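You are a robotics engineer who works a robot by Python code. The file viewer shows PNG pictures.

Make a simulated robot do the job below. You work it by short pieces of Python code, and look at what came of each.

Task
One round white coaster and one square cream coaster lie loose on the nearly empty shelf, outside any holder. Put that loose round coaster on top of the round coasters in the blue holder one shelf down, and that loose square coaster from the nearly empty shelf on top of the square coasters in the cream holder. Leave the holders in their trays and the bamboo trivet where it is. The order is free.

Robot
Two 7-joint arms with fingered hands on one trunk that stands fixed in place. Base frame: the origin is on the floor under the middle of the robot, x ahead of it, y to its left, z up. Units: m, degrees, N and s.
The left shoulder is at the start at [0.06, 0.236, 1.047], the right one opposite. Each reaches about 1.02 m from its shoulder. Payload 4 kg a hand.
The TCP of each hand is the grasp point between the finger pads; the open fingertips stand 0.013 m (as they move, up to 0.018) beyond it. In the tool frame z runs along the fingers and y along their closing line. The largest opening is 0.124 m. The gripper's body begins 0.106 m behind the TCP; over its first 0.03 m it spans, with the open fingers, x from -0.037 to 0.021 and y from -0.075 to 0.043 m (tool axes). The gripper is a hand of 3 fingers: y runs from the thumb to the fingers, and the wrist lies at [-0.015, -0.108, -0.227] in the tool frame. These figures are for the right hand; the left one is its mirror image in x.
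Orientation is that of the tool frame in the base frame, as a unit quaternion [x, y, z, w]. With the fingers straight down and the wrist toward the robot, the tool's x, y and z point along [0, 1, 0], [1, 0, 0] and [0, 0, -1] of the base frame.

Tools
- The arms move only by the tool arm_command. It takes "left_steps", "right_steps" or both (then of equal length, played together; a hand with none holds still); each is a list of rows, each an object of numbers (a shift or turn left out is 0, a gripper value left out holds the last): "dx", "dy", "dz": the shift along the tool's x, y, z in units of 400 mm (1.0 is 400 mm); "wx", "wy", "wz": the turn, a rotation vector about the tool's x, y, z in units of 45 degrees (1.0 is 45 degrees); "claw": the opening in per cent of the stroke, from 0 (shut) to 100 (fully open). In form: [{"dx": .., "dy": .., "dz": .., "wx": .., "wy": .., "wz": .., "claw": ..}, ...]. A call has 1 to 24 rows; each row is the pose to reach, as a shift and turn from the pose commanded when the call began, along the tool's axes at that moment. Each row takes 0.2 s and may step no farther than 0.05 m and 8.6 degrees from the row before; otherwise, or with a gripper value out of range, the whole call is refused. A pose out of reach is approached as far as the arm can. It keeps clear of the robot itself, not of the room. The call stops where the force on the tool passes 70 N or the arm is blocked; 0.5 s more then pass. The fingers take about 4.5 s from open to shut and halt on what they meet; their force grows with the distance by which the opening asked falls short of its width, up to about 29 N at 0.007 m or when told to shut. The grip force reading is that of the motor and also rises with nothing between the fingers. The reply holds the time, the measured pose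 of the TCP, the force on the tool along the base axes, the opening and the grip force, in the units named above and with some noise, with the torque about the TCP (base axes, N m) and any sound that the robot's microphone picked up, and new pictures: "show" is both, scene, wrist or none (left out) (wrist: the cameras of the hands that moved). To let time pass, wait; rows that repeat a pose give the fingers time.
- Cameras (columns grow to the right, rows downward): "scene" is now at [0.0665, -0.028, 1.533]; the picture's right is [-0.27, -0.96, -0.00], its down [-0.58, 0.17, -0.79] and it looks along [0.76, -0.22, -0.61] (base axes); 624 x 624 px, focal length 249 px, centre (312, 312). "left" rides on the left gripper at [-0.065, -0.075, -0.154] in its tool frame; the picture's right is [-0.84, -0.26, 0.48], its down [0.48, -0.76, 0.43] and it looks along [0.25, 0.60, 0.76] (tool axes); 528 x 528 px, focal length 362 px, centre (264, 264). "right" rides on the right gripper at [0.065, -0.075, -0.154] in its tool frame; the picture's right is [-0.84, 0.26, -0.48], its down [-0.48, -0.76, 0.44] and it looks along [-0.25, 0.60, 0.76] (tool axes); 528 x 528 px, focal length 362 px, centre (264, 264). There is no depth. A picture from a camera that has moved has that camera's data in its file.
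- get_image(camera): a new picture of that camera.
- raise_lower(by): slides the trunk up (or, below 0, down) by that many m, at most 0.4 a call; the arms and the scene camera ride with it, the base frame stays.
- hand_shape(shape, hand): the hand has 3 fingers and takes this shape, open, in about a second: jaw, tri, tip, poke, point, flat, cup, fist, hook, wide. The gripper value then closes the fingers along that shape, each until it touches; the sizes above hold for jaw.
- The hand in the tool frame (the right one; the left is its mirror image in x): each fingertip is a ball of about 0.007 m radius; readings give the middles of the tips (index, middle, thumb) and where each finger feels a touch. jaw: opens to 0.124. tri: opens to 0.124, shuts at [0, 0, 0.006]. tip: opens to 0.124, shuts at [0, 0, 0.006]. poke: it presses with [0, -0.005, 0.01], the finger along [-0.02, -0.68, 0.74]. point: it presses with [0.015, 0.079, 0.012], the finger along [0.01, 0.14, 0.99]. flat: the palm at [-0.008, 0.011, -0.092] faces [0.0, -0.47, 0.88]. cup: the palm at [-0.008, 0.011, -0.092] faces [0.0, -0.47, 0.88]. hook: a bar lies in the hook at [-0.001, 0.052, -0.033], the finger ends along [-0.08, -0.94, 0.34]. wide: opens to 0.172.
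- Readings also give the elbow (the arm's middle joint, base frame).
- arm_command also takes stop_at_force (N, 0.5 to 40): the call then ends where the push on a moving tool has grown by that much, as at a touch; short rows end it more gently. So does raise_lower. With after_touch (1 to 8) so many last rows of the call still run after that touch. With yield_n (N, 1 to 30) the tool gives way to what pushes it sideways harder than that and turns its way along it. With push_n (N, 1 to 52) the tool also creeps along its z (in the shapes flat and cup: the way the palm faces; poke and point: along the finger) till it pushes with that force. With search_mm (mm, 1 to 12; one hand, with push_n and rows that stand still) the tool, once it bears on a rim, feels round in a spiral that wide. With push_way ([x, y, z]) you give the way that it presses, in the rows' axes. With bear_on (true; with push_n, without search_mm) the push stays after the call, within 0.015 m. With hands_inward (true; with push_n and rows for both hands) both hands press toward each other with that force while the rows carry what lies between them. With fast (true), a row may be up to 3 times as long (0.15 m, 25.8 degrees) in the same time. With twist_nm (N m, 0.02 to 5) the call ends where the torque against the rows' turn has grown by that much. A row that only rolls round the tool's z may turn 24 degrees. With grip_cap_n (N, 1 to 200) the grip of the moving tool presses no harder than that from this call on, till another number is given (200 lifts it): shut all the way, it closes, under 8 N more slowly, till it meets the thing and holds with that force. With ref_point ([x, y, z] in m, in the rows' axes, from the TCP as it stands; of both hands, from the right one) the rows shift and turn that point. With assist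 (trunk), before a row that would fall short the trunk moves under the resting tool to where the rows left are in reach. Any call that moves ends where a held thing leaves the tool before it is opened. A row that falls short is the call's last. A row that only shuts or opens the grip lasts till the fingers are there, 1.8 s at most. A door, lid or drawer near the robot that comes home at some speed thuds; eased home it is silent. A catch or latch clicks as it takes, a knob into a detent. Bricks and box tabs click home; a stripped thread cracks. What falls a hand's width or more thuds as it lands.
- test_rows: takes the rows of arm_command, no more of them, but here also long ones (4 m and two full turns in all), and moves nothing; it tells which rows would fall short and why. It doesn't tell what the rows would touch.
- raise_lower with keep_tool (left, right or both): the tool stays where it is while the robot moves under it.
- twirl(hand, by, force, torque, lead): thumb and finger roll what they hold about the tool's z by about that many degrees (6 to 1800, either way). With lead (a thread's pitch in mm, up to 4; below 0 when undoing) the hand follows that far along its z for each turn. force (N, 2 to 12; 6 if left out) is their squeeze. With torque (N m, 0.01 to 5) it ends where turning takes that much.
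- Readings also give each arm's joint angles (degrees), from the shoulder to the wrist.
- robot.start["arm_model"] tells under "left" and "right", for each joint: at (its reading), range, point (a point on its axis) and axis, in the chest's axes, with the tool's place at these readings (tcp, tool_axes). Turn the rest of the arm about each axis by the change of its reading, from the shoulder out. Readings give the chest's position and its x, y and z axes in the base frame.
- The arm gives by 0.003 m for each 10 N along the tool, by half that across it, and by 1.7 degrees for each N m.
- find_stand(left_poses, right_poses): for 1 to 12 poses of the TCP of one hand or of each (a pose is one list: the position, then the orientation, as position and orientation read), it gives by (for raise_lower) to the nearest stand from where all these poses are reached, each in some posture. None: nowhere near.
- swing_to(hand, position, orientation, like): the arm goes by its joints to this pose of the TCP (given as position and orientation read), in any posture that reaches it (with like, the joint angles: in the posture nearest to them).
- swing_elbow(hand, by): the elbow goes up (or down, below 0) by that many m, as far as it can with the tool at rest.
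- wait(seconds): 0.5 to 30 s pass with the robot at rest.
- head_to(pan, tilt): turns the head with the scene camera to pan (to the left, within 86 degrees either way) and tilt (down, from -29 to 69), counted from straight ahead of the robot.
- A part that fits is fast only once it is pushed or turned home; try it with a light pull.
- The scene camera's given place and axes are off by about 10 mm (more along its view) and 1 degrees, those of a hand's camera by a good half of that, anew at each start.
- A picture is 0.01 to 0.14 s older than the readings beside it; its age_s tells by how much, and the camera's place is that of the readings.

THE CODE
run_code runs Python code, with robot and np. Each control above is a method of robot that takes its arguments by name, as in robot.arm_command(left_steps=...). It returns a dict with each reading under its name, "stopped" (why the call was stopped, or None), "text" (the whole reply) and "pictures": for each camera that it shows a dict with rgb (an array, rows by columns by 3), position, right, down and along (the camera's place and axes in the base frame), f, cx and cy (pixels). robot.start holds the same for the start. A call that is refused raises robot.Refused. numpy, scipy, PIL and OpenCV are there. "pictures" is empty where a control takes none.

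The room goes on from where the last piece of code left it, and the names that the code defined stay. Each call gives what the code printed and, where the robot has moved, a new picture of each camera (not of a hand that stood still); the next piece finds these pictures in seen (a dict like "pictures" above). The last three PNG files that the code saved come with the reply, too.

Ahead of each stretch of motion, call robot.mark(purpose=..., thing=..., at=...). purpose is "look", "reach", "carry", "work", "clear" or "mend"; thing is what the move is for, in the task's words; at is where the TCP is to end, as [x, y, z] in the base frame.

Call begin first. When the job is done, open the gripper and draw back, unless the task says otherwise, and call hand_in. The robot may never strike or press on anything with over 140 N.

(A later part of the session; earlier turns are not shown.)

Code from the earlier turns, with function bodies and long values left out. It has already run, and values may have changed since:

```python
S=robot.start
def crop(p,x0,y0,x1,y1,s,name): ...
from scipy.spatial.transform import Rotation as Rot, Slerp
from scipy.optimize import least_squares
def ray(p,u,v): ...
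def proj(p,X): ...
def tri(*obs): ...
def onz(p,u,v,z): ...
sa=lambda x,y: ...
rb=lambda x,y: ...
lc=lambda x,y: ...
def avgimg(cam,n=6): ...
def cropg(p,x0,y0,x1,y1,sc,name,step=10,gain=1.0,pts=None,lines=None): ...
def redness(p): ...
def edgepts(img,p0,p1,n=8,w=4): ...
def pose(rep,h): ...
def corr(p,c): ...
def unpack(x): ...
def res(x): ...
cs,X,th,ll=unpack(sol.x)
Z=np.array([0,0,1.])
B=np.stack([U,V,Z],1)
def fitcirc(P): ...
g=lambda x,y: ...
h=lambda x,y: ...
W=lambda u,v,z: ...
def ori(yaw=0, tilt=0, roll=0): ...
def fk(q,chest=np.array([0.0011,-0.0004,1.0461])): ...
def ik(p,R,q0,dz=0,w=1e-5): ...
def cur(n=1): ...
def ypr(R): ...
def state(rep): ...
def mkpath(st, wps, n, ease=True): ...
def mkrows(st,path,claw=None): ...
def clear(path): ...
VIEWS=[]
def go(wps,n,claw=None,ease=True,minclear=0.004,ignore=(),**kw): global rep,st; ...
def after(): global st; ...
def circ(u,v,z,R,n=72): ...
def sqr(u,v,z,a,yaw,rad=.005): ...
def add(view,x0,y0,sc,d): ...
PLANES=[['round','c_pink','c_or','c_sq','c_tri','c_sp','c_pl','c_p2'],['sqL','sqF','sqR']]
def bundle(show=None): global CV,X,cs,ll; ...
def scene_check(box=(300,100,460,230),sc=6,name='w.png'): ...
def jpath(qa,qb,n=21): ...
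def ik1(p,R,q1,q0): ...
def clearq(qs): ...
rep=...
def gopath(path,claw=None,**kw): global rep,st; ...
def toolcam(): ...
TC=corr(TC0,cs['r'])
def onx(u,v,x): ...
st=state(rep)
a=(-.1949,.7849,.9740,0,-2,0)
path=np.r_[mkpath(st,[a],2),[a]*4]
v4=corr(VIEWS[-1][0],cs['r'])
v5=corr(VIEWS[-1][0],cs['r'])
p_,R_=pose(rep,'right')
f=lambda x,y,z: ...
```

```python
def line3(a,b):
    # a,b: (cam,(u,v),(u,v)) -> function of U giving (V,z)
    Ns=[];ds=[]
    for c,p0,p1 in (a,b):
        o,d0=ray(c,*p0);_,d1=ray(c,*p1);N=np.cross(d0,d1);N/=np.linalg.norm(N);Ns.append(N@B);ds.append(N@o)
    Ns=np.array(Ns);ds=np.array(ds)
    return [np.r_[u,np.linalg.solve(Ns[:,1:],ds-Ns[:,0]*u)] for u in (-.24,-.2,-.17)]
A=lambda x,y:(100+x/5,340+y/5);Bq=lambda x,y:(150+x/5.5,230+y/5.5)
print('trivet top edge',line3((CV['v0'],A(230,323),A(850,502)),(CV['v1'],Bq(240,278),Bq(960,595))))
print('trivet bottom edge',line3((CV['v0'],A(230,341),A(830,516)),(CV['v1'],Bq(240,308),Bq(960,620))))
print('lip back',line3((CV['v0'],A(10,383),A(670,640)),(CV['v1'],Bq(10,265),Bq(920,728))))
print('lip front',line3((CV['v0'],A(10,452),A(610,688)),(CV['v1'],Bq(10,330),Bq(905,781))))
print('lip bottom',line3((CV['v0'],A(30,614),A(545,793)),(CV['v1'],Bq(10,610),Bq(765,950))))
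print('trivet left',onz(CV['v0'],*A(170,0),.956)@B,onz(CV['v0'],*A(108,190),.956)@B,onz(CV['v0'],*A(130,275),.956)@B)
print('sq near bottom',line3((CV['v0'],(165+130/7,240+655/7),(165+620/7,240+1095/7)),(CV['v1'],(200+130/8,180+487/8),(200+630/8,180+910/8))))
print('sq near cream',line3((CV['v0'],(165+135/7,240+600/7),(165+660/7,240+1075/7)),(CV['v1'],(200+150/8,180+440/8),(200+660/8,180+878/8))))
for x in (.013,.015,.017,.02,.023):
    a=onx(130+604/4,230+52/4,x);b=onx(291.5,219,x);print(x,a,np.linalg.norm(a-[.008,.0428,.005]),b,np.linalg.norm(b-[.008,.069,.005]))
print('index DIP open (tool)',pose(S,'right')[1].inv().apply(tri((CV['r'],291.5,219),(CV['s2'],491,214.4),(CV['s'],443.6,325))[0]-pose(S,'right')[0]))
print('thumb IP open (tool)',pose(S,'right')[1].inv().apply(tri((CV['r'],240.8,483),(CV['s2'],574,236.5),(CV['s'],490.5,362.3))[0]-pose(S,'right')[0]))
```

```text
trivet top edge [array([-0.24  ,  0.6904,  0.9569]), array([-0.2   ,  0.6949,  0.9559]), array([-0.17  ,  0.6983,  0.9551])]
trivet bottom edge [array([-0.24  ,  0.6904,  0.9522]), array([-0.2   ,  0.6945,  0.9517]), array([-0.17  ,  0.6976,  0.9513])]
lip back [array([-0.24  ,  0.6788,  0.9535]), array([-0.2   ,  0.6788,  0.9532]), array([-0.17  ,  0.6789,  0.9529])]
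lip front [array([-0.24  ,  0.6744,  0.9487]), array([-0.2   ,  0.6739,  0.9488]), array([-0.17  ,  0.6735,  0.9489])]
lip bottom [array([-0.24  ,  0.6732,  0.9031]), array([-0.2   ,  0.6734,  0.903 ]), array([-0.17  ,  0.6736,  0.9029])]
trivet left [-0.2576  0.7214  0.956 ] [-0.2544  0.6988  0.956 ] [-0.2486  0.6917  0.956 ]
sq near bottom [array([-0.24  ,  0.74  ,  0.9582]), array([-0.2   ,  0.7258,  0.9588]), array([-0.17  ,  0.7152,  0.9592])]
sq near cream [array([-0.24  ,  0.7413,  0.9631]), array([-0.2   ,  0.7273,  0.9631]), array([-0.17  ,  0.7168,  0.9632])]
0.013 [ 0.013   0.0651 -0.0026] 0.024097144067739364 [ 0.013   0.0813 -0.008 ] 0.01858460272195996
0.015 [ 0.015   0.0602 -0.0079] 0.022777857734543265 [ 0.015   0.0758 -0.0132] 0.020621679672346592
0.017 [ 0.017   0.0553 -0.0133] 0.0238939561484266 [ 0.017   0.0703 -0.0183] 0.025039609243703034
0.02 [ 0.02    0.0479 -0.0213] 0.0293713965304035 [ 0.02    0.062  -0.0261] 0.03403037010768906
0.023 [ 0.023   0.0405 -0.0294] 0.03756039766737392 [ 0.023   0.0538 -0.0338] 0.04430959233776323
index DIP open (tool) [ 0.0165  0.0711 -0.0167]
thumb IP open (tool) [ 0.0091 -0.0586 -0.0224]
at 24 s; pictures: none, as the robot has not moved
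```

```python
def pnp(view,static,moving={},zsig=None):
    # pose offset of a hand view from known points; 'moving' points may shift/turn in their plane
    c=corr(VIEWS[view][0],cs['r']); p0,R0_=pose(VIEWS[view][1],'right')
    def cam(x):
        dR=Rot.from_rotvec(x[3:6]);q=dict(c);q['position']=p0+x[:3]+dR.apply(c['position']-p0)
        for k in ('right','down','along'): q[k]=dR.apply(c[k])
        return q
    def res(x):
        q=cam(x);R=[x[:3]/.001,x[3:6]/.002,x[6:9]/[.2,.2,2]]
        for n,uv in static.items(): R.append((proj(q,X[n])-uv)/.7)
        for n,uv in moving.items(): R.append((proj(q,X['round']+W(x[6],x[7],0)+Rot.from_rotvec(Z*x[8]).apply(X[n]-X['round']))-uv)/.3)
        return np.concatenate(R)
    so=least_squares(res,np.zeros(9),x_scale='jac');x=so.x
    stt=np.r_[(p0+x[:3])@B,ypr(Rot.from_rotvec(x[3:6])*R0_)]
    print('cost',round(so.cost,2),'state',stt,'round',X['round']@B+[x[6],x[7],0],np.degrees(x[8]))
    return stt,cam(x)
q4=lambda d:{k:np.array([130+x/4,230+y/4]) for k,(x,y) in d.items()}
stt,c5=pnp(5,q4({'sqL':(72,665),'sqF':(522,1077)}),q4({'round':(492,498),'c_or':(485,364),'c_sq':(381,337),'c_sp':(322,566)}))
print(st)
pnp(3,q4({'sqL':(62,715),'sqF':(545,1174)}),q4({'round':(533,522),'c_or':(527,368),'c_sq':(412,344),'c_sp':(347,609),'c_pink':(481,707),'c_tri':(695,499)}))
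pnp(4,q4({'sqL':(62,718),'sqF':(545,1178)}),q4({'round':(543,499),'c_or':(538,345),'c_sq':(424,320),'c_sp':(353,583)}))
f=lambda x,y,z:onz(CV['v2'],130+x/4,230+y/4,z)@B
e=[f(50,765,.962),f(320,1015,.962)];print('near side',e,np.degrees(np.arctan2(*(e[1]-e[0])[[1,0]])))
f=lambda x,y,z:onz(CV['v0'],165+x/7,240+y/7,z)@B
e2=[f(755,1070,.962),f(1010,600,.962)];print('right side',e2,np.degrees(np.arctan2(*(e2[1]-e2[0])[[1,0]]))-90)
e3=[f(120,500,.962),f(230,398,.962)];print('left side',e3)
yw=np.radians(-19.3);ex=np.array([np.cos(yw),np.sin(yw),0]);ey=np.array([-np.sin(yw),np.cos(yw),0])
print('near',[a@ey for a in e],'right',[a@ex for a in e2],'left',[a@ex for a in e3],'round',(X['round']@B)@ex,(X['round']@B)@ey)
```

```text
cost 11.77 state [-0.1977  0.7739  0.9903 -0.0356  5.448  -0.1621] round [-0.1951  0.7847  0.9669] -1.918646051956028
[-0.1962  0.7719  0.9903  0.0277  5.5113 -0.1725]
cost 7.01 state [-0.1949  0.7854  0.9756  0.0937 -0.0119 -0.165 ] round [-0.1948  0.7849  0.9669] -0.15465185351297184
cost 3.79 state [-0.1975  0.7854  0.9739 -0.0323 -2.2072  0.1373] round [-0.1955  0.788   0.9669] -0.7552842605888039
near side [array([-0.2354,  0.7409,  0.962 ]), array([-0.1973,  0.7276,  0.962 ])] -19.209140395768653
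right side [array([-0.1677,  0.7243,  0.962 ]), array([-0.1455,  0.7893,  0.962 ])] -18.88702135334769
left side [array([-0.2398,  0.7491,  0.962 ]), array([-0.234,  0.765,  0.962])]
near [np.float64(0.621446028204759), np.float64(0.6215101106375478)] right [np.float64(-0.3976684541328016), np.float64(-0.3981631707375008)] left [np.float64(-0.4738882439772238), np.float64(-0.4737006313766223)] round -0.44358045566637005 0.6761419773340245
at 24 s; pictures: none, as the robot has not moved
```

```python
EST=stt.copy()
def gopath(path,claw=None,**kw):
    global rep,st,EST
    path=np.array(path); print('clear',{k:v for k,v in clear(path).items()})
    rows=mkrows(EST,path,claw); t=robot.test_rows(right_steps=rows)['text']
    if not t.startswith('every row'): raise Exception(t)
    rep=robot.arm_command(right_steps=rows,show='wrist',**kw); after()
    EST=st.copy() if rep['stopped'] else .65*path[-1]+.35*st
    print('EST',EST)
def sqf(x,y,z,tilt,yaw=-19.3): return tuple((ex*x+ey*y)[:2])+(z,yaw,tilt,0)
robot.mark(purpose="mend",thing="loose round white coaster",at=[float(x) for x in W(*sqf(-.4415,.5885,.9705,0)[:3])])
hov=sqf(-.4415,.666,.9845,1.5);low=sqf(-.4415,.666,.9705,0)
path=np.r_[mkpath(EST,[hov],10),mkpath(np.array(hov),[low],6)]
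print(clear(path))
gopath(path,claw=92,stop_at_force=3)
v6=corr(VIEWS[-1][0],cs['r']);p_,R_=pose(rep,'right')
cropg(v6,130,230,400,528,4,'a.png',gain=1.4,lines=[circ(-.1949,.7845,.9665,.043)],pts=proj(v6,p_+R_.apply(rep['right_fingertips'])))
print((p_+R_.apply(rep['right_fingertips']))@B)
```

```text
{('wrist', 'top'): 0.0059, ('tips', 'mid'): 0.0045, ('thumb', 'mid'): 0.0055}
clear {('wrist', 'top'): 0.0059, ('tips', 'mid'): 0.0045, ('thumb', 'mid'): 0.0055}
view 6 state [ -0.1948   0.7729   0.9722 -19.1806   0.3351  -0.0766] stopped None elbow [0.0805 0.4629 1.0915]
time: 27.8
right_position: [0.6839, -0.4094, 0.9722]
right_orientation: [0.975, 0.223, 0.0, 0.003]
right_wrist_force: [0.3, 0.5, 0.0]
right_wrist_torque: [0.01, -0.03, 0.01]
right_opening: 0.1126
right_gripper_force: 0.0
right_shape: jaw
right_fingertips: [[0.0088, 0.0635, 0.0057], [-0.0091, 0.0643, 0.0041], [-0.0003, -0.0646, 0.0045]]
right_joint angles: [15.9, 27.6, 38.8, 61.4, -73.1, 92.7, 74.0]
right_elbow: [0.2701, -0.3845, 1.0915]
right joints allow a turn about the tool's z of: [40.0, -130.0]
chest position: [0.0016, -0.0004, 0.7872]
EST [ -0.196    0.7739   0.9711 -19.2582   0.1173  -0.0268]
[[-0.1822  0.8358  0.9669]
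 [-0.1651  0.8307  0.9685]
 [-0.2157  0.7118  0.9673]]
at 28 s; pictures: scene, right, a.png
```

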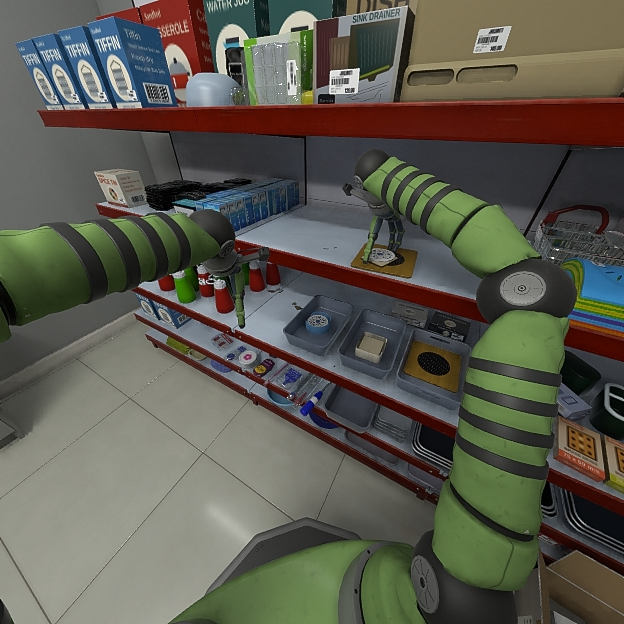

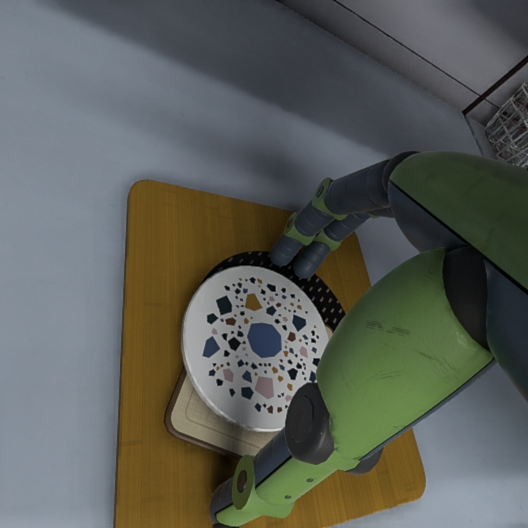

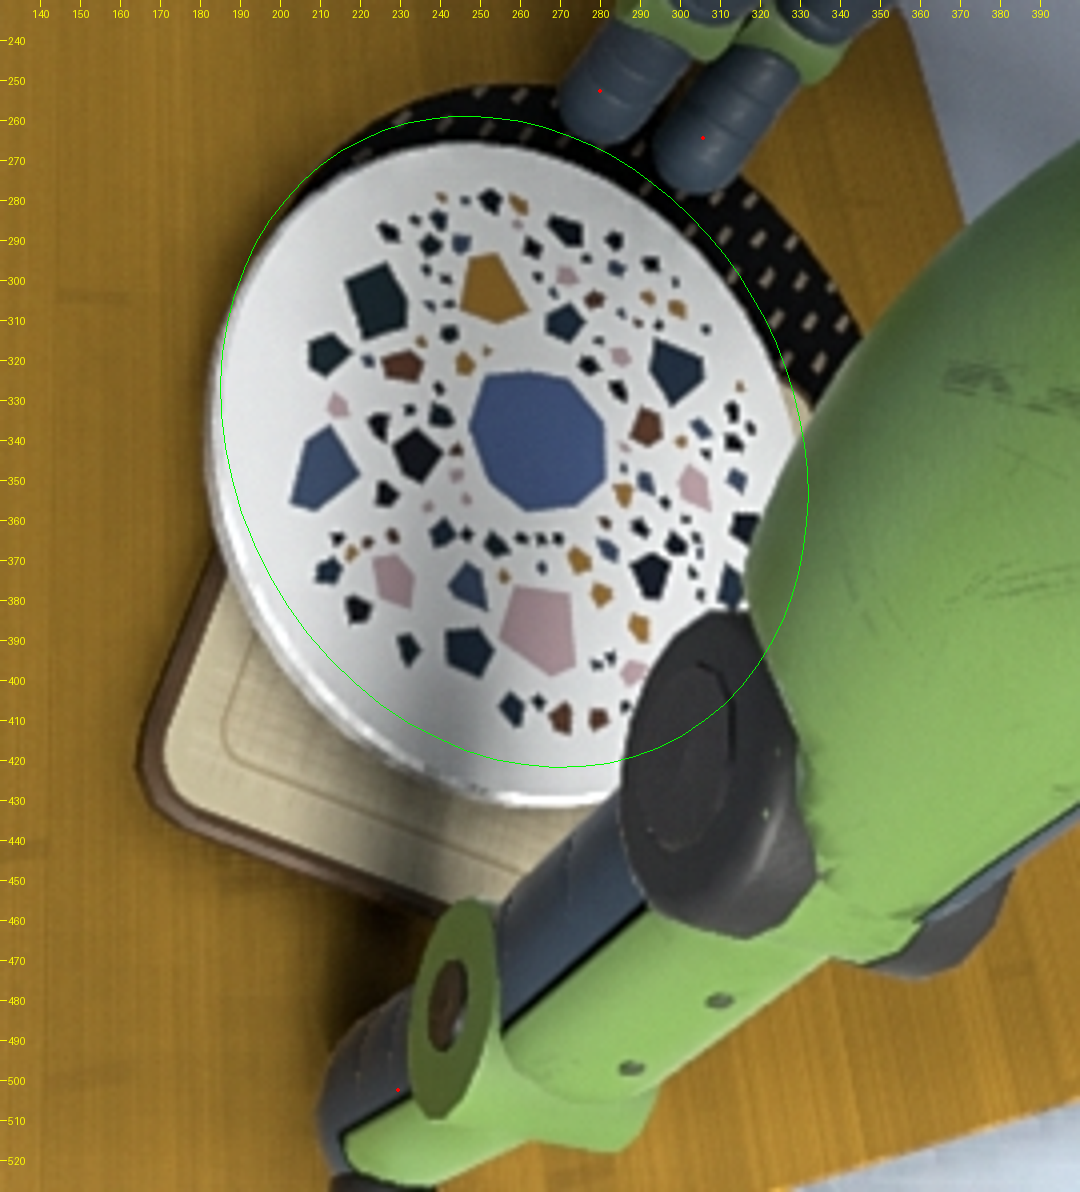

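```python
PAT={n:(X[n]-W(-.1949,.7845,.9669))@B for n in PLANES[0]}
def inhand(obs,flat=None):
    # round coaster's top centre and normal in the tool frame
    Rb=Rot.from_matrix(np.diag([-1,1,-1.]))
    def res(x):
        R=Rot.from_rotvec([x[3],x[4],0])*Rot.from_rotvec([0,0,x[5]])*Rb
        o=[(proj(TC,x[:3]+R.apply(PAT[n]))-uv)/.25 for n,uv in obs.items()]
        if flat is not None: o.append((x[3:5]-np.radians(flat))/.003)
        return np.concatenate(o)
    so=least_squares(res,np.zeros(6),x_scale='jac');x=so.x
    print('in tool',x[:3],np.degrees(x[3:]),'cost',round(so.cost,2));return x
o=q4({'round':(539,440),'c_or':(492,291),'c_sq':(378,301),'c_sp':(394,579),'c_pink':(540,627),'c_tri':(675,368),'c_p2':(695,487)})
x=inhand(o);x=inhand(o,flat=[0.1,0])
print((W(*EST[:3])+ori(*EST[3:]).apply(x[:3]))@B)
o=q4({'round':(533,522),'c_or':(527,368),'c_sq':(412,344),'c_sp':(347,609),'c_pink':(481,707),'c_tri':(695,499)});inhand(o,flat=[0,0])
```

```text
in tool [0.0028 0.0088 0.0059] [ -0.0238  -0.0068 -17.4585] cost 6.32
in tool [0.0028 0.0087 0.0058] [  0.0831  -0.003  -17.443 ] cost 6.36
[-0.1957  0.7831  0.9653]
in tool [-0.0004 -0.0011  0.008 ] [-0.0212  0.0092  0.1447] cost 2.18
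at 28 s; pictures: none, as the robot has not moved
```

```python
EST=np.array([-.1947,.7734,.9728,-19.25,.15,0])
print(EST[:3]@ex,EST[:3]@ey)
path=mkpath(EST,[sqf(-.441,.661,.9704,0),sqf(-.441,.64,.9704,0),sqf(-.441,.589,.9704,0)],17)
gopath(path,stop_at_force=4)
v7=corr(VIEWS[-1][0],cs['r']);p_,R_=pose(rep,'right')
cropg(v7,130,230,400,528,4,'a.png',gain=1.4,pts=proj(v7,p_+R_.apply(rep['right_fingertips'])),lines=[[W(-.26,.6882,.9569),W(-.1,.706,.9569)],[W(-.3,.6788,.953),W(-.1,.6788,.953)],[W(-.3,.674,.949),W(-.1,.674,.949)]])
print((p_+R_.apply(rep['right_fingertips']))@B)
```

```text
-0.43937787659766153 0.6655845036932051
clear {('wrist', 'top'): 0.0154, ('tips', 'mid'): 0.0044, ('thumb', 'mid'): 0.0054}
view 7 state [ -0.2228   0.7017   0.9693 -19.0693   0.0513   0.2233] stopped None elbow [0.0898 0.4378 1.1107]
time: 31.8
right_position: [0.6534, -0.3393, 0.9693]
right_orientation: [0.975, 0.224, 0.002, 0.0]
right_wrist_force: [-1.0, -0.3, 0.6]
right_wrist_torque: [-0.07, -0.02, 0.0]
right_opening: 0.1127
right_gripper_force: 0.0
right_shape: jaw
right_fingertips: [[0.0088, 0.0635, 0.0057], [-0.0078, 0.0639, 0.005], [-0.0003, -0.0646, 0.0045]]
right_touch: [-, [-0.0122, 0.0633, 0.0117], -]
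right_joint angles: [13.6, 23.8, 41.2, 71.5, -71.1, 95.3, 83.4]
right_elbow: [0.2457, -0.3733, 1.1107]
right joints allow a turn about the tool's z of: [30.0, -150.0]
chest position: [0.0015, -0.0003, 0.7871]
EST [ -0.222    0.7017   0.97   -19.2193   0.018    0.0781]
[[-0.2103  0.7646  0.9637]
 [-0.1945  0.7596  0.9643]
 [-0.2436  0.6406  0.9647]]
at 32 s; pictures: scene, right, a.png
```

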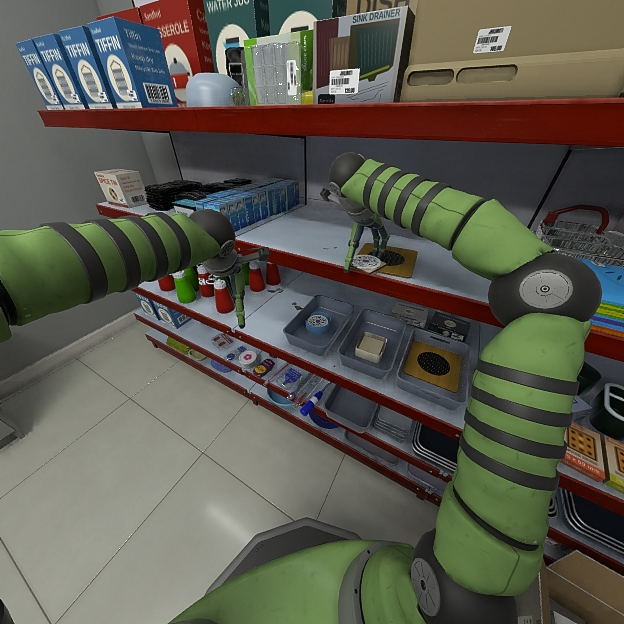

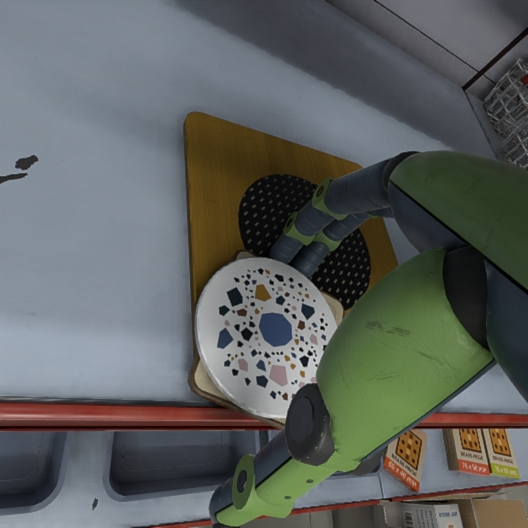

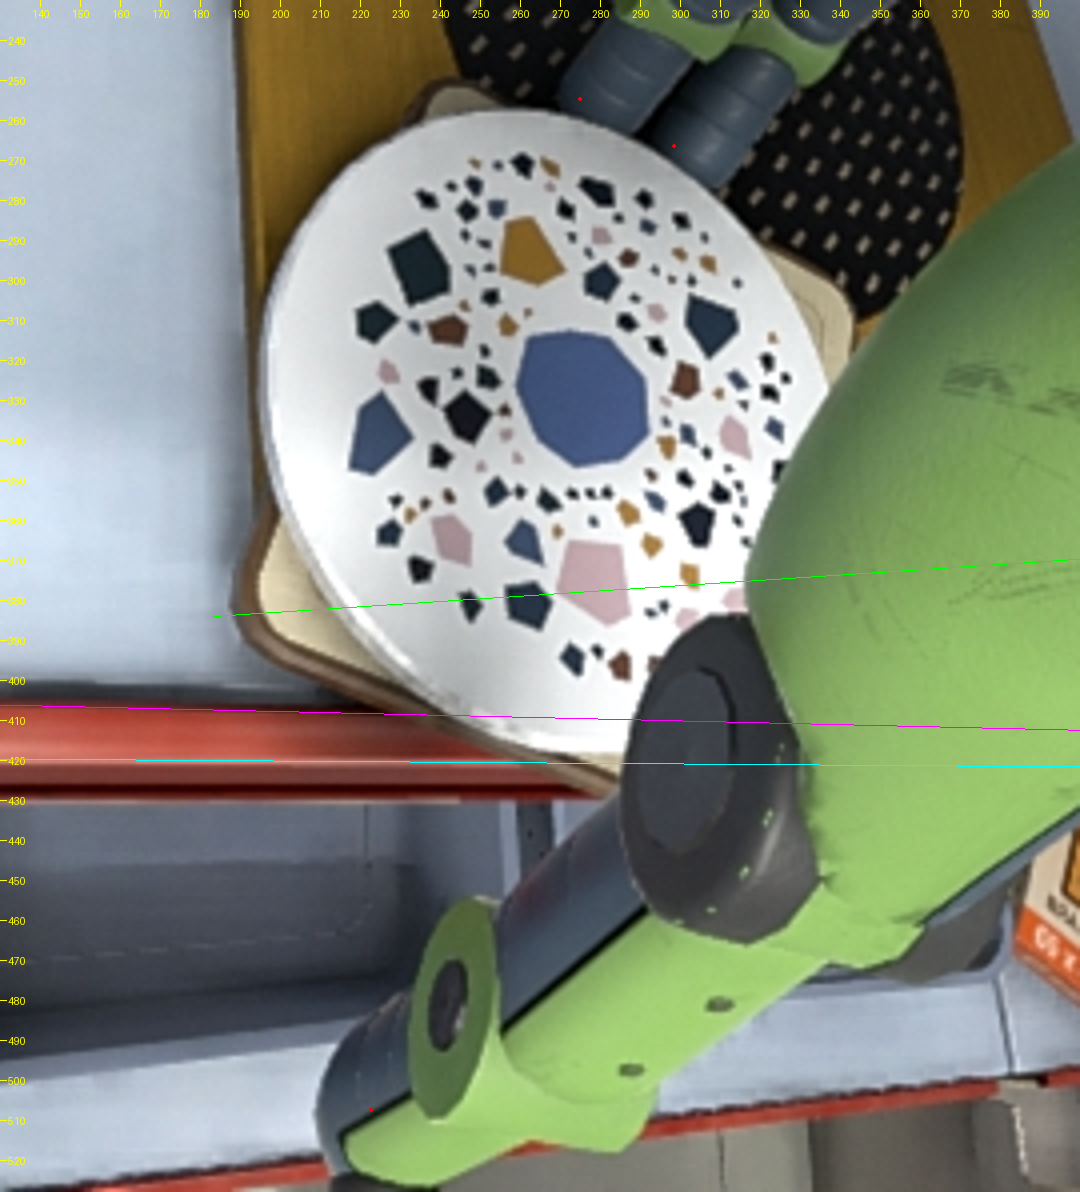

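```python
def camat(stt):
    p=W(*stt[:3]);R=ori(*stt[3:]);q=dict(TC);q['position']=p+R.apply(TC['position'])
    for k in ('right','down','along'): q[k]=R.apply(TC[k])
    q['rgb']=VIEWS[-1][0]['rgb'];return q
o=q4({'round':(583,397),'c_or':(529,253),'c_sq':(420,267),'c_sp':(453,538),'c_pink':(595,580),'c_tri':(711,323),'c_p2':(736,436)})
x=inhand(o);x=inhand(o,flat=[0,0])
cR=(W(*EST[:3])+ori(*EST[3:]).apply(x[:3]))@B;print('round',cR,cR@ex,cR@ey)
c7=camat(EST)
f=lambda x,y,z:onz(c7,130+x/4,230+y/4,z)@B
for n,q in {'L':(258,590),'BL':(440,88),'BR':(848,298),'near1':(290,632),'near2':(365,670),'near3':(610,775),'far1':(785,255),'far2':(490,100)}.items():
    a=f(*q,.9625);print(n,a,a@ex,a@ey)
print('trivet BL now',onz(c7,189,113,.957)@B,'before',onz(CV['v2'],181,205,.957)@B,onz(CV['v0'],195,193,.957)@B)
print('scr',onz(c7,27,163,.95)@B,onz(CV['v0'],51,196,.95)@B)
print('lip',f(100,703,.953),f(100,760,.949),f(100,797,.903))
sp=scene_check((330,210,430,295),10)
```

```text
in tool [-0.0005  0.0157  0.003 ] [  0.034   -0.3592 -20.1519] cost 5.9
in tool [-0.0004  0.0156  0.0029] [ -0.0011  -0.0672 -20.2135] cost 6.3
round [-0.2164  0.7163  0.9672] -0.4410209347671242 0.6045061751546252
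L [-0.2582  0.6902  0.9625] -0.4717810455249728 0.5661025588947244
BL [-0.2346  0.7616  0.9625] -0.47310314938751225 0.6412321102844164
BR [-0.1643  0.7402  0.9625] -0.3997237132403614 0.6443333796884809
near1 [-0.2542  0.6859  0.9625] -0.4666267666918591 0.5632868555137227
near2 [-0.2452  0.6821  0.9625] -0.45682743362164047 0.562745668969457
near3 [-0.2136  0.6712  0.9625] -0.4234601471868225 0.562899113494407
far1 [-0.1757  0.7456  0.9625] -0.41230968705921656 0.6456502404298601
far2 [-0.2266  0.7615  0.9625] -0.46551539336625314 0.64379988628925
trivet BL now [-0.2688  0.8668  0.957 ] before [-0.2674  0.8678  0.957 ] [-0.2684  0.8669  0.957 ]
scr [-0.347   0.7935  0.95  ] [-0.3475  0.794   0.95  ]
lip [-0.2723  0.6793  0.953 ] [-0.2708  0.674   0.949 ] [-0.2596  0.6743  0.903 ]
wrist [-0.242   0.5917  1.1992]
at 32 s; pictures: w.png
```

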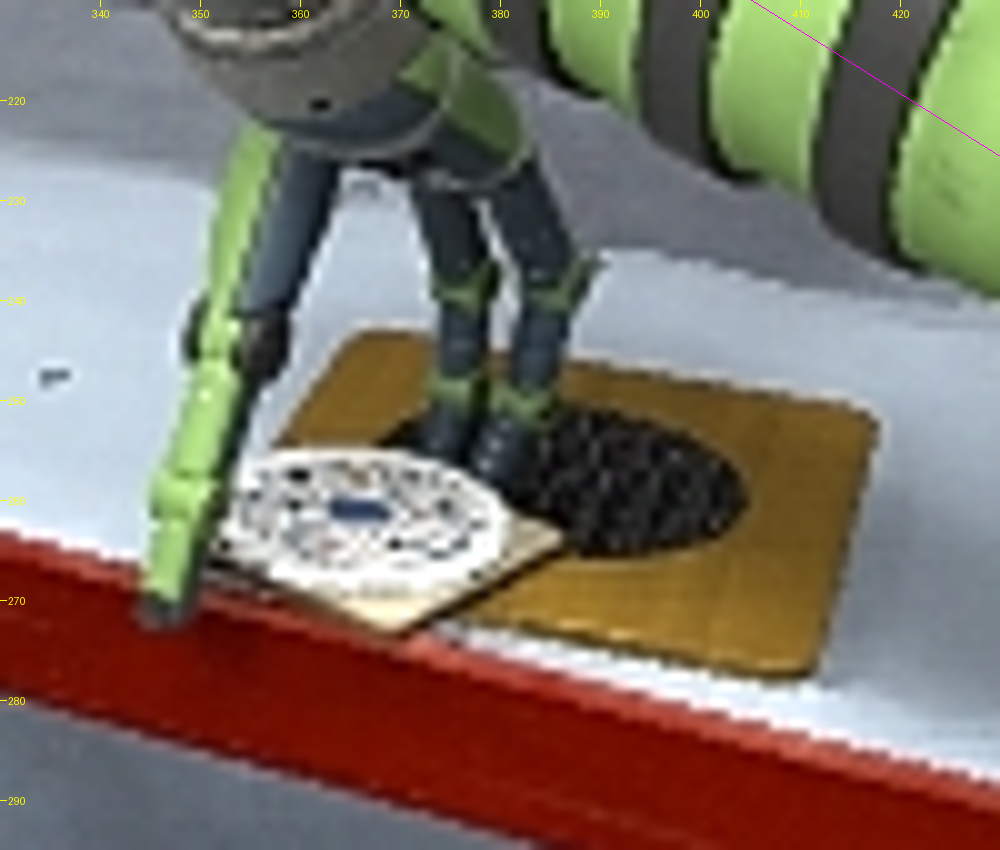

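```python
a=sqf(-.441,.598,.9612,11)
robot.mark(purpose="reach",thing="loose round white coaster",at=[float(x) for x in W(*a[:3])])
path=np.r_[mkpath(EST,[a],6),[a]*4]
gopath(path,claw=[92]*5+[84,60,60,60,60],grip_cap_n=5)
c8=camat(EST)
def show(c,name='a.png',gain=1.4,lines=None):
    p_,R_=W(*EST[:3]),ori(*EST[3:]);T=p_+R_.apply(rep['right_fingertips']);print('tips',T@B)
    cropg(c,130,230,400,528,4,name,gain=gain,pts=proj(c,T),lines=lines)
show(c8)
```

```text
clear {('wrist', 'top'): 0.037, ('tips', 'mid'): 0.0042, ('thumb', 'mid'): 0.0129}
view 8 state [ -0.2189   0.7094   0.9629 -19.1749  10.8601   0.107 ] stopped None elbow [0.0942 0.4297 1.12  ]
time: 34.9
right_position: [0.6561, -0.3475, 0.9629]
right_orientation: [0.97, 0.222, 0.022, 0.092]
right_wrist_force: [-0.7, 1.0, 4.0]
right_mean force: [-0.59, 0.02, 3.53]
right_wrist_torque: [0.08, 0.03, 0.05]
right_opening: 0.0878
right_gripper_force: 5.5
right_shape: jaw
right_fingertips: [[0.0086, 0.0482, 0.0051], [-0.0087, 0.0493, 0.0051], [-0.0001, -0.0578, 0.0031]]
right_touch: [[0.0067, 0.0445, 0.0044], [-0.0081, 0.0438, 0.004], [0.0031, -0.039, -0.0113]]
right_joint angles: [11.9, 21.9, 38.8, 79.8, -79.5, 92.3, 89.5]
right_elbow: [0.2369, -0.3707, 1.12]
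right joints allow a turn about the tool's z of: [50.0, -160.0]
chest position: [0.0014, -0.0001, 0.7871]
EST [ -0.2187   0.7099   0.9618 -19.2562  10.951    0.0374]
tips [[-0.2109  0.7583  0.9659]
 [-0.1942  0.7536  0.9661]
 [-0.2371  0.6569  0.9478]]
at 35 s; pictures: scene, right, a.png
```

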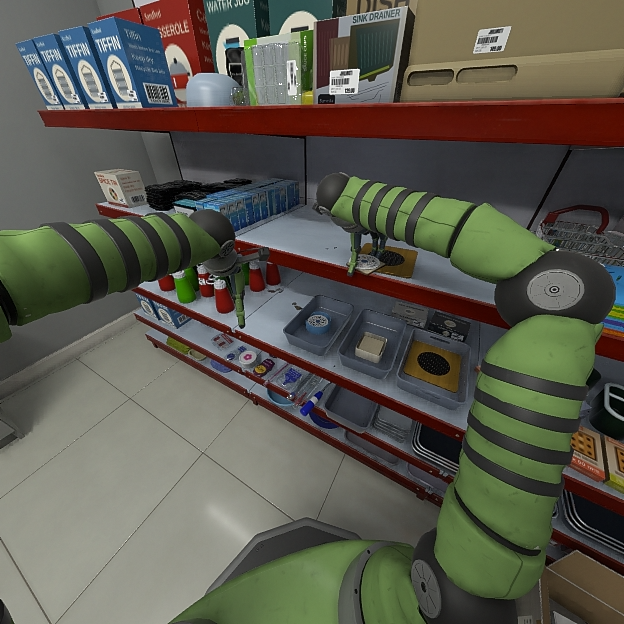

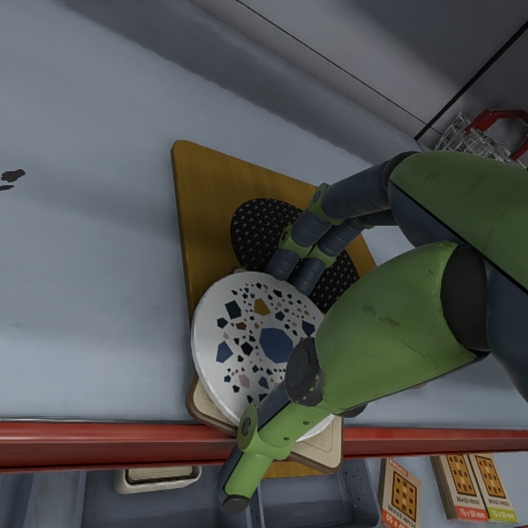

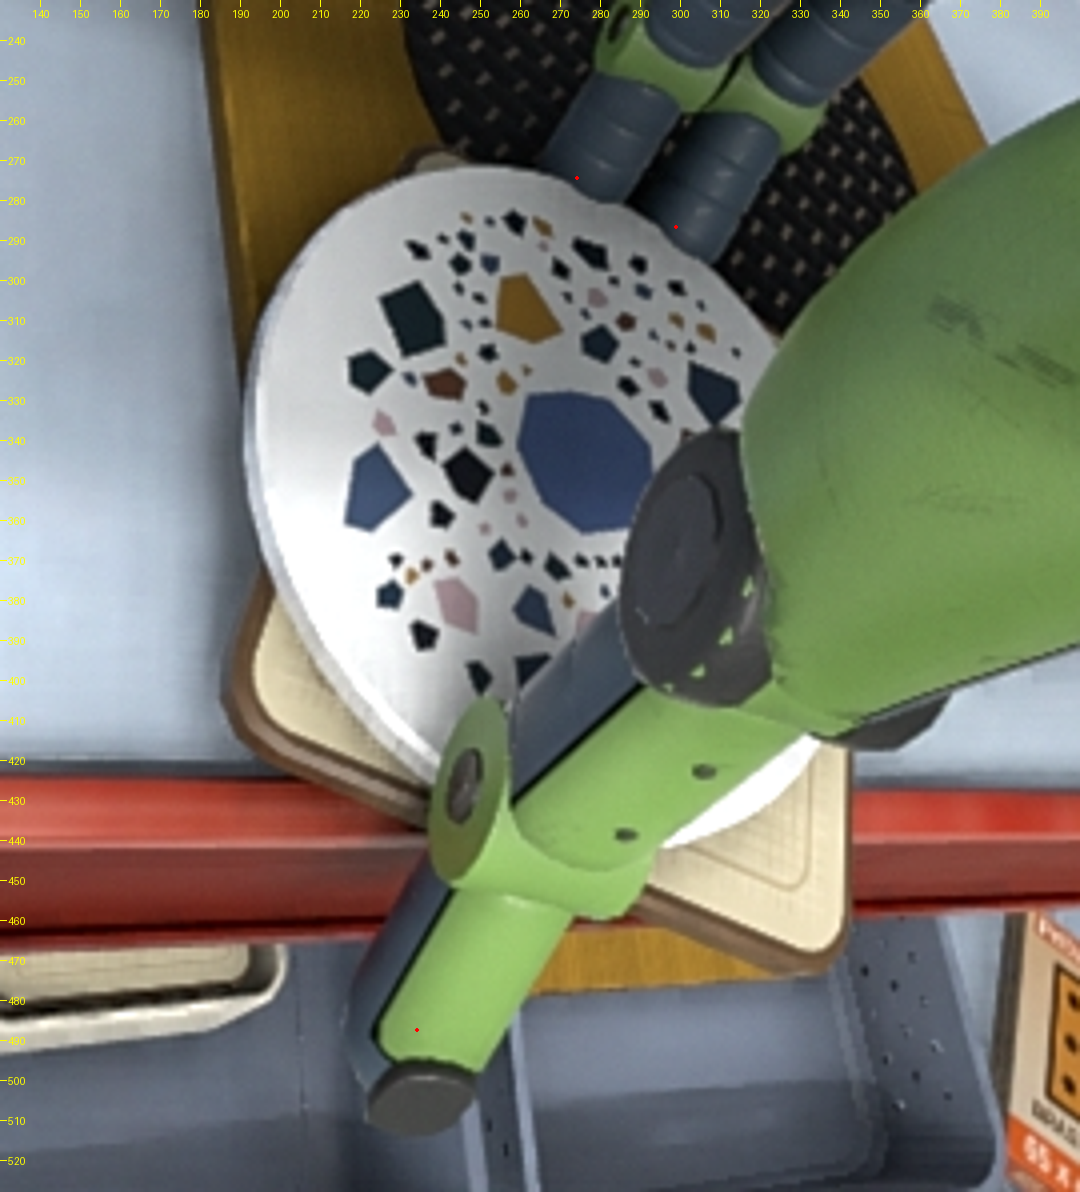

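```python
for n,q in {'c_bl':(270,499),'c_bk':(363,512),'c_br':(373,431),'c_g2':(305,398),'c_g3':(541,438),'c_s1':(264,634),'c_s2':(377,648),'c_s3':(567,356)}.items():
    X[n]=onz(CV['v2'],130+q[0]/4,230+q[1]/4,.9669);PAT[n]=(X[n]-W(-.1949,.7845,.9669))@B
o=q4({'c_or':(526,311),'c_sq':(414,319),'c_sp':(458,604),'c_tri':(714,392),'c_bl':(375,492),'c_bk':(468,474),'c_br':(445,383),'c_g2':(369,372),'c_g3':(599,344),'c_s1':(424,635),'c_s2':(535,610),'c_s3':(591,254)})
x=inhand(o)
print('thumb IP',onx(130+464/4,230+786/4,.009),'MCP',onx(130+678/4,230+550/4,.014))
print('v2 IP',onx(243,484,.009),'v3',onx(243.7,455,.009),'v4',onx(250,407,.009),'v5',onx(130+489/4,230+662/4,.009))
Rr=Rot.from_rotvec([x[3],x[4],0]);print('near top',x[:3]+Rr.apply([0,-.043,0]),'far top',x[:3]+Rr.apply([0,.043,0]))
f=lambda x,y,z:onz(c8,130+x/4,230+y/4,z)@B
for n,q in {'L':(253,680),'BL':(432,155),'F':(822,950),'near1':(290,735),'near3':(770,935),'right':(843,850)}.items():
    a=f(*q,.9625);print(n,a,a@ex,a@ey)
```

```text
in tool [ 0.0002  0.0037 -0.0048] [  9.0684   0.4951 -17.9248] cost 9.55
thumb IP [ 0.009  -0.0387 -0.0134] MCP [ 0.014  -0.026  -0.0548]
v2 IP [ 0.009  -0.0587 -0.0237] v3 [ 0.009  -0.0493 -0.0182] v4 [ 0.009  -0.0309 -0.0122] v5 [ 0.009  -0.0259 -0.0113]
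near top [ 0.0002 -0.0388 -0.0115] far top [0.0003 0.0461 0.002 ]
L [-0.2603  0.6857  0.9625] -0.47227912665623706 0.5611574513024198
BL [-0.2326  0.759   0.9625] -0.4703774862826243 0.6394922664280422
F [-0.1945  0.6595  0.9625] -0.401561864677731 0.5581034684521233
near1 [-0.2565  0.6806  0.9625] -0.46703405651416735 0.5575352097825856
near3 [-0.2014  0.6612  0.9625] -0.4086182462713267 0.5574399431639957
right [-0.1879  0.6695  0.9625] -0.39860901891350337 0.5697958271554284
at 35 s; pictures: none, as the robot has not moved
```

```python
EST[2]=.9615
a=sqf(-.441,.5998,.9575,15.5)
robot.mark(purpose="mend",thing="loose round white coaster",at=[float(x) for x in W(*a[:3])])
path=np.r_[[EST]*2,mkpath(EST,[a],4),[a]*4]
gopath(path,claw=[81]*6+[60]*4,grip_cap_n=5)
c9=camat(EST);show(c9)
```

```text
clear {('tips', 'mid'): 0.0074, ('thumb', 'mid'): 0.0095}
view 9 state [ -0.2193   0.7109   0.9582 -19.1664  15.1996  -0.0588] stopped None elbow [0.0942 0.4239 1.1202]
time: 38.9
right_position: [0.6574, -0.3482, 0.9582]
right_orientation: [0.966, 0.221, 0.029, 0.129]
right_wrist_force: [0.5, -0.5, 2.8]
right_mean force: [-0.12, -0.32, 1.84]
right_wrist_torque: [-0.01, 0.0, 0.02]
right_opening: 0.0901
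right_gripper_force: 5.1
right_shape: jaw
right_fingertips: [[0.008, 0.051, 0.0055], [-0.009, 0.0512, 0.0049], [-0.0001, -0.0557, 0.0052]]
right_touch: [[0.008, 0.0454, 0.0047], [-0.0082, 0.0453, 0.0043], [0.0028, -0.0363, -0.0184]]
right_joint angles: [11.2, 21.4, 37.7, 83.3, -83.2, 91.8, 92.5]
right_elbow: [0.2328, -0.3666, 1.1202]
right joints allow a turn about the tool's z of: [60.0, -170.0]
chest position: [0.0015, -0.0002, 0.7871]
EST [ -0.2184   0.7115   0.9577 -19.2532  15.3949  -0.0206]
tips [[-0.2093  0.7619  0.966 ]
 [-0.1932  0.7564  0.9666]
 [-0.2356  0.6621  0.9379]]
at 39 s; pictures: scene, right, a.png
```

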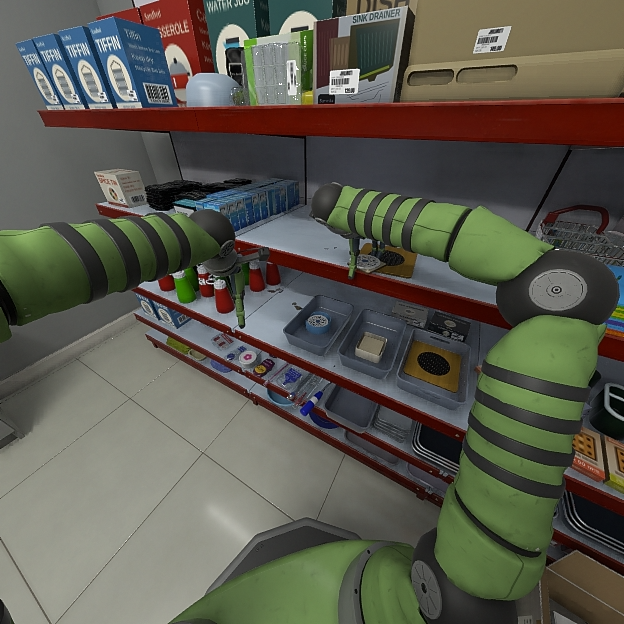

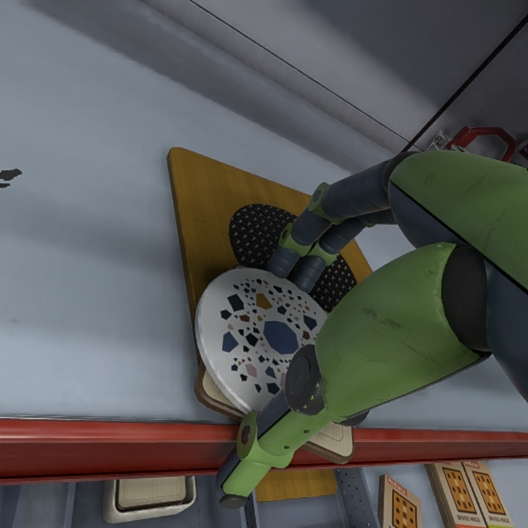

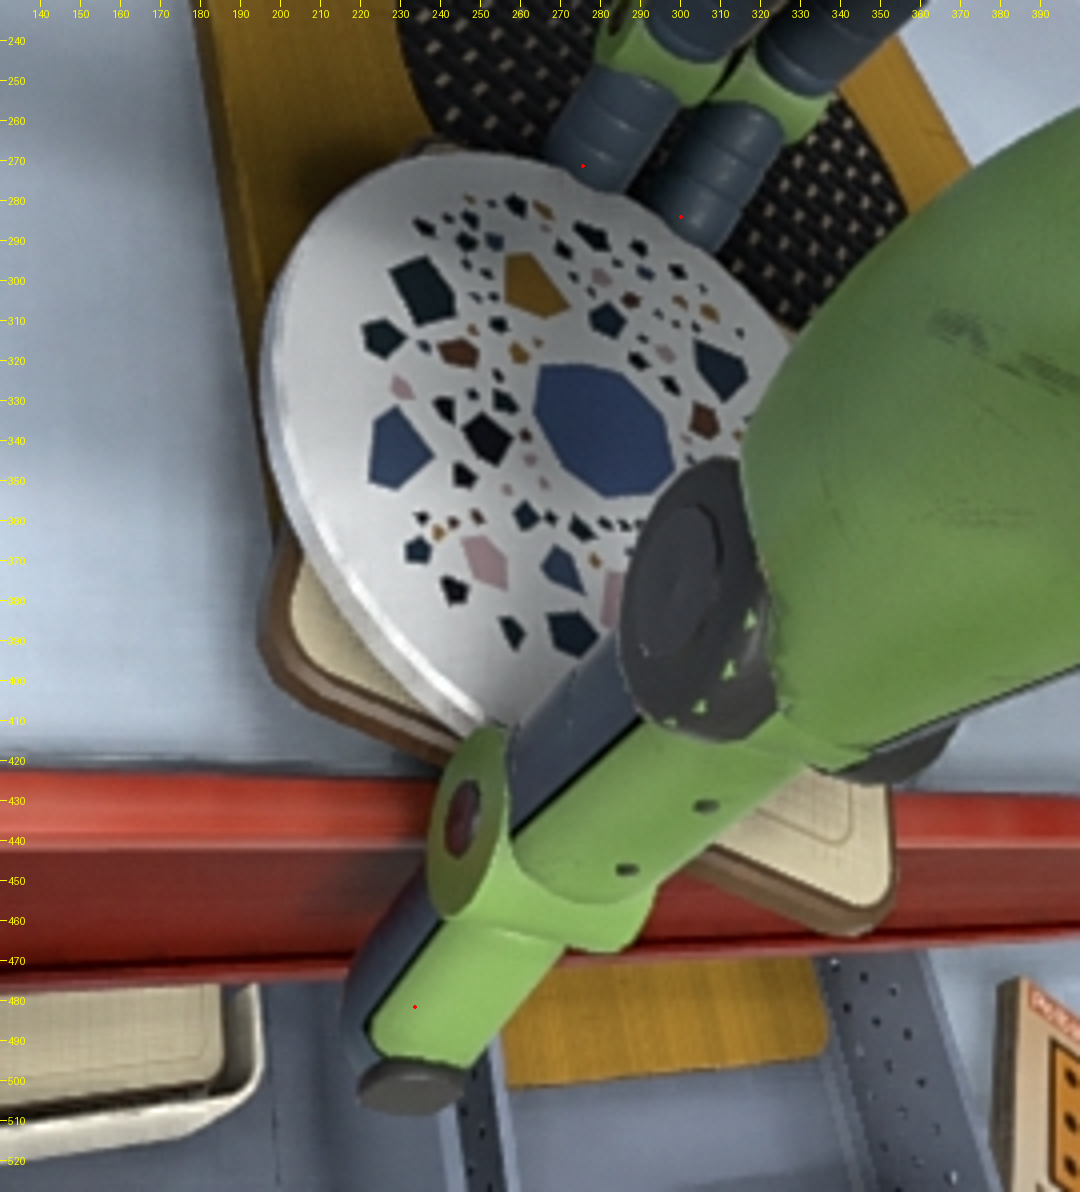

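```python
o=q4({'round':(602,429),'c_or':(533,288),'c_sq':(424,291),'c_sp':(486,561),'c_tri':(721,369),'c_bl':(396,450),'c_bk':(488,438),'c_br':(459,353),'c_g2':(382,339),'c_g3':(607,319),'c_s1':(455,590),'c_s2':(563,568),'c_s3':(592,237)})
x9=inhand(o)
robot.mark(purpose="carry",thing="loose round white coaster",at=[float(x) for x in W(-.398,.783,.65)])
gopath(mkpath(EST,[sqf(-.441,.6002,.978,15.5)],7))
c10=camat(EST);show(c10)
```

```text
in tool [ 0.001   0.0064 -0.0086] [ 14.9767  -0.3565 -18.1243] cost 10.71
clear {('tips', 'mid'): 0.0093, ('thumb', 'mid'): 0.0093}
view 10 state [ -0.2189   0.7107   0.9769 -19.1818  15.2249   0.056 ] stopped None elbow [0.0903 0.4258 1.1232]
time: 40.6
right_position: [0.657, -0.3484, 0.9769]
right_orientation: [0.966, 0.221, 0.03, 0.129]
right_wrist_force: [0.5, -1.2, 0.5]
right_wrist_torque: [-0.03, -0.02, -0.01]
right_opening: 0.09
right_gripper_force: 4.4
right_shape: jaw
right_fingertips: [[0.008, 0.051, 0.0055], [-0.009, 0.0512, 0.0049], [-0.0001, -0.0557, 0.0052]]
right_touch: [[0.008, 0.0459, 0.0031], [-0.008, 0.0458, 0.0026], [0.0028, -0.035, -0.0183]]
right_joint angles: [10.0, 21.4, 37.6, 80.4, -83.0, 93.1, 89.9]
right_elbow: [0.2369, -0.3652, 1.1232]
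right joints allow a turn about the tool's z of: [60.0, -160.0]
chest position: [0.0015, -0.0002, 0.7871]
EST [ -0.2182   0.7117   0.9776 -19.2586  15.4037   0.0196]
tips [[-0.2091  0.7621  0.9859]
 [-0.193   0.7566  0.9865]
 [-0.2354  0.6623  0.9578]]
at 41 s; pictures: scene, right, a.png
```

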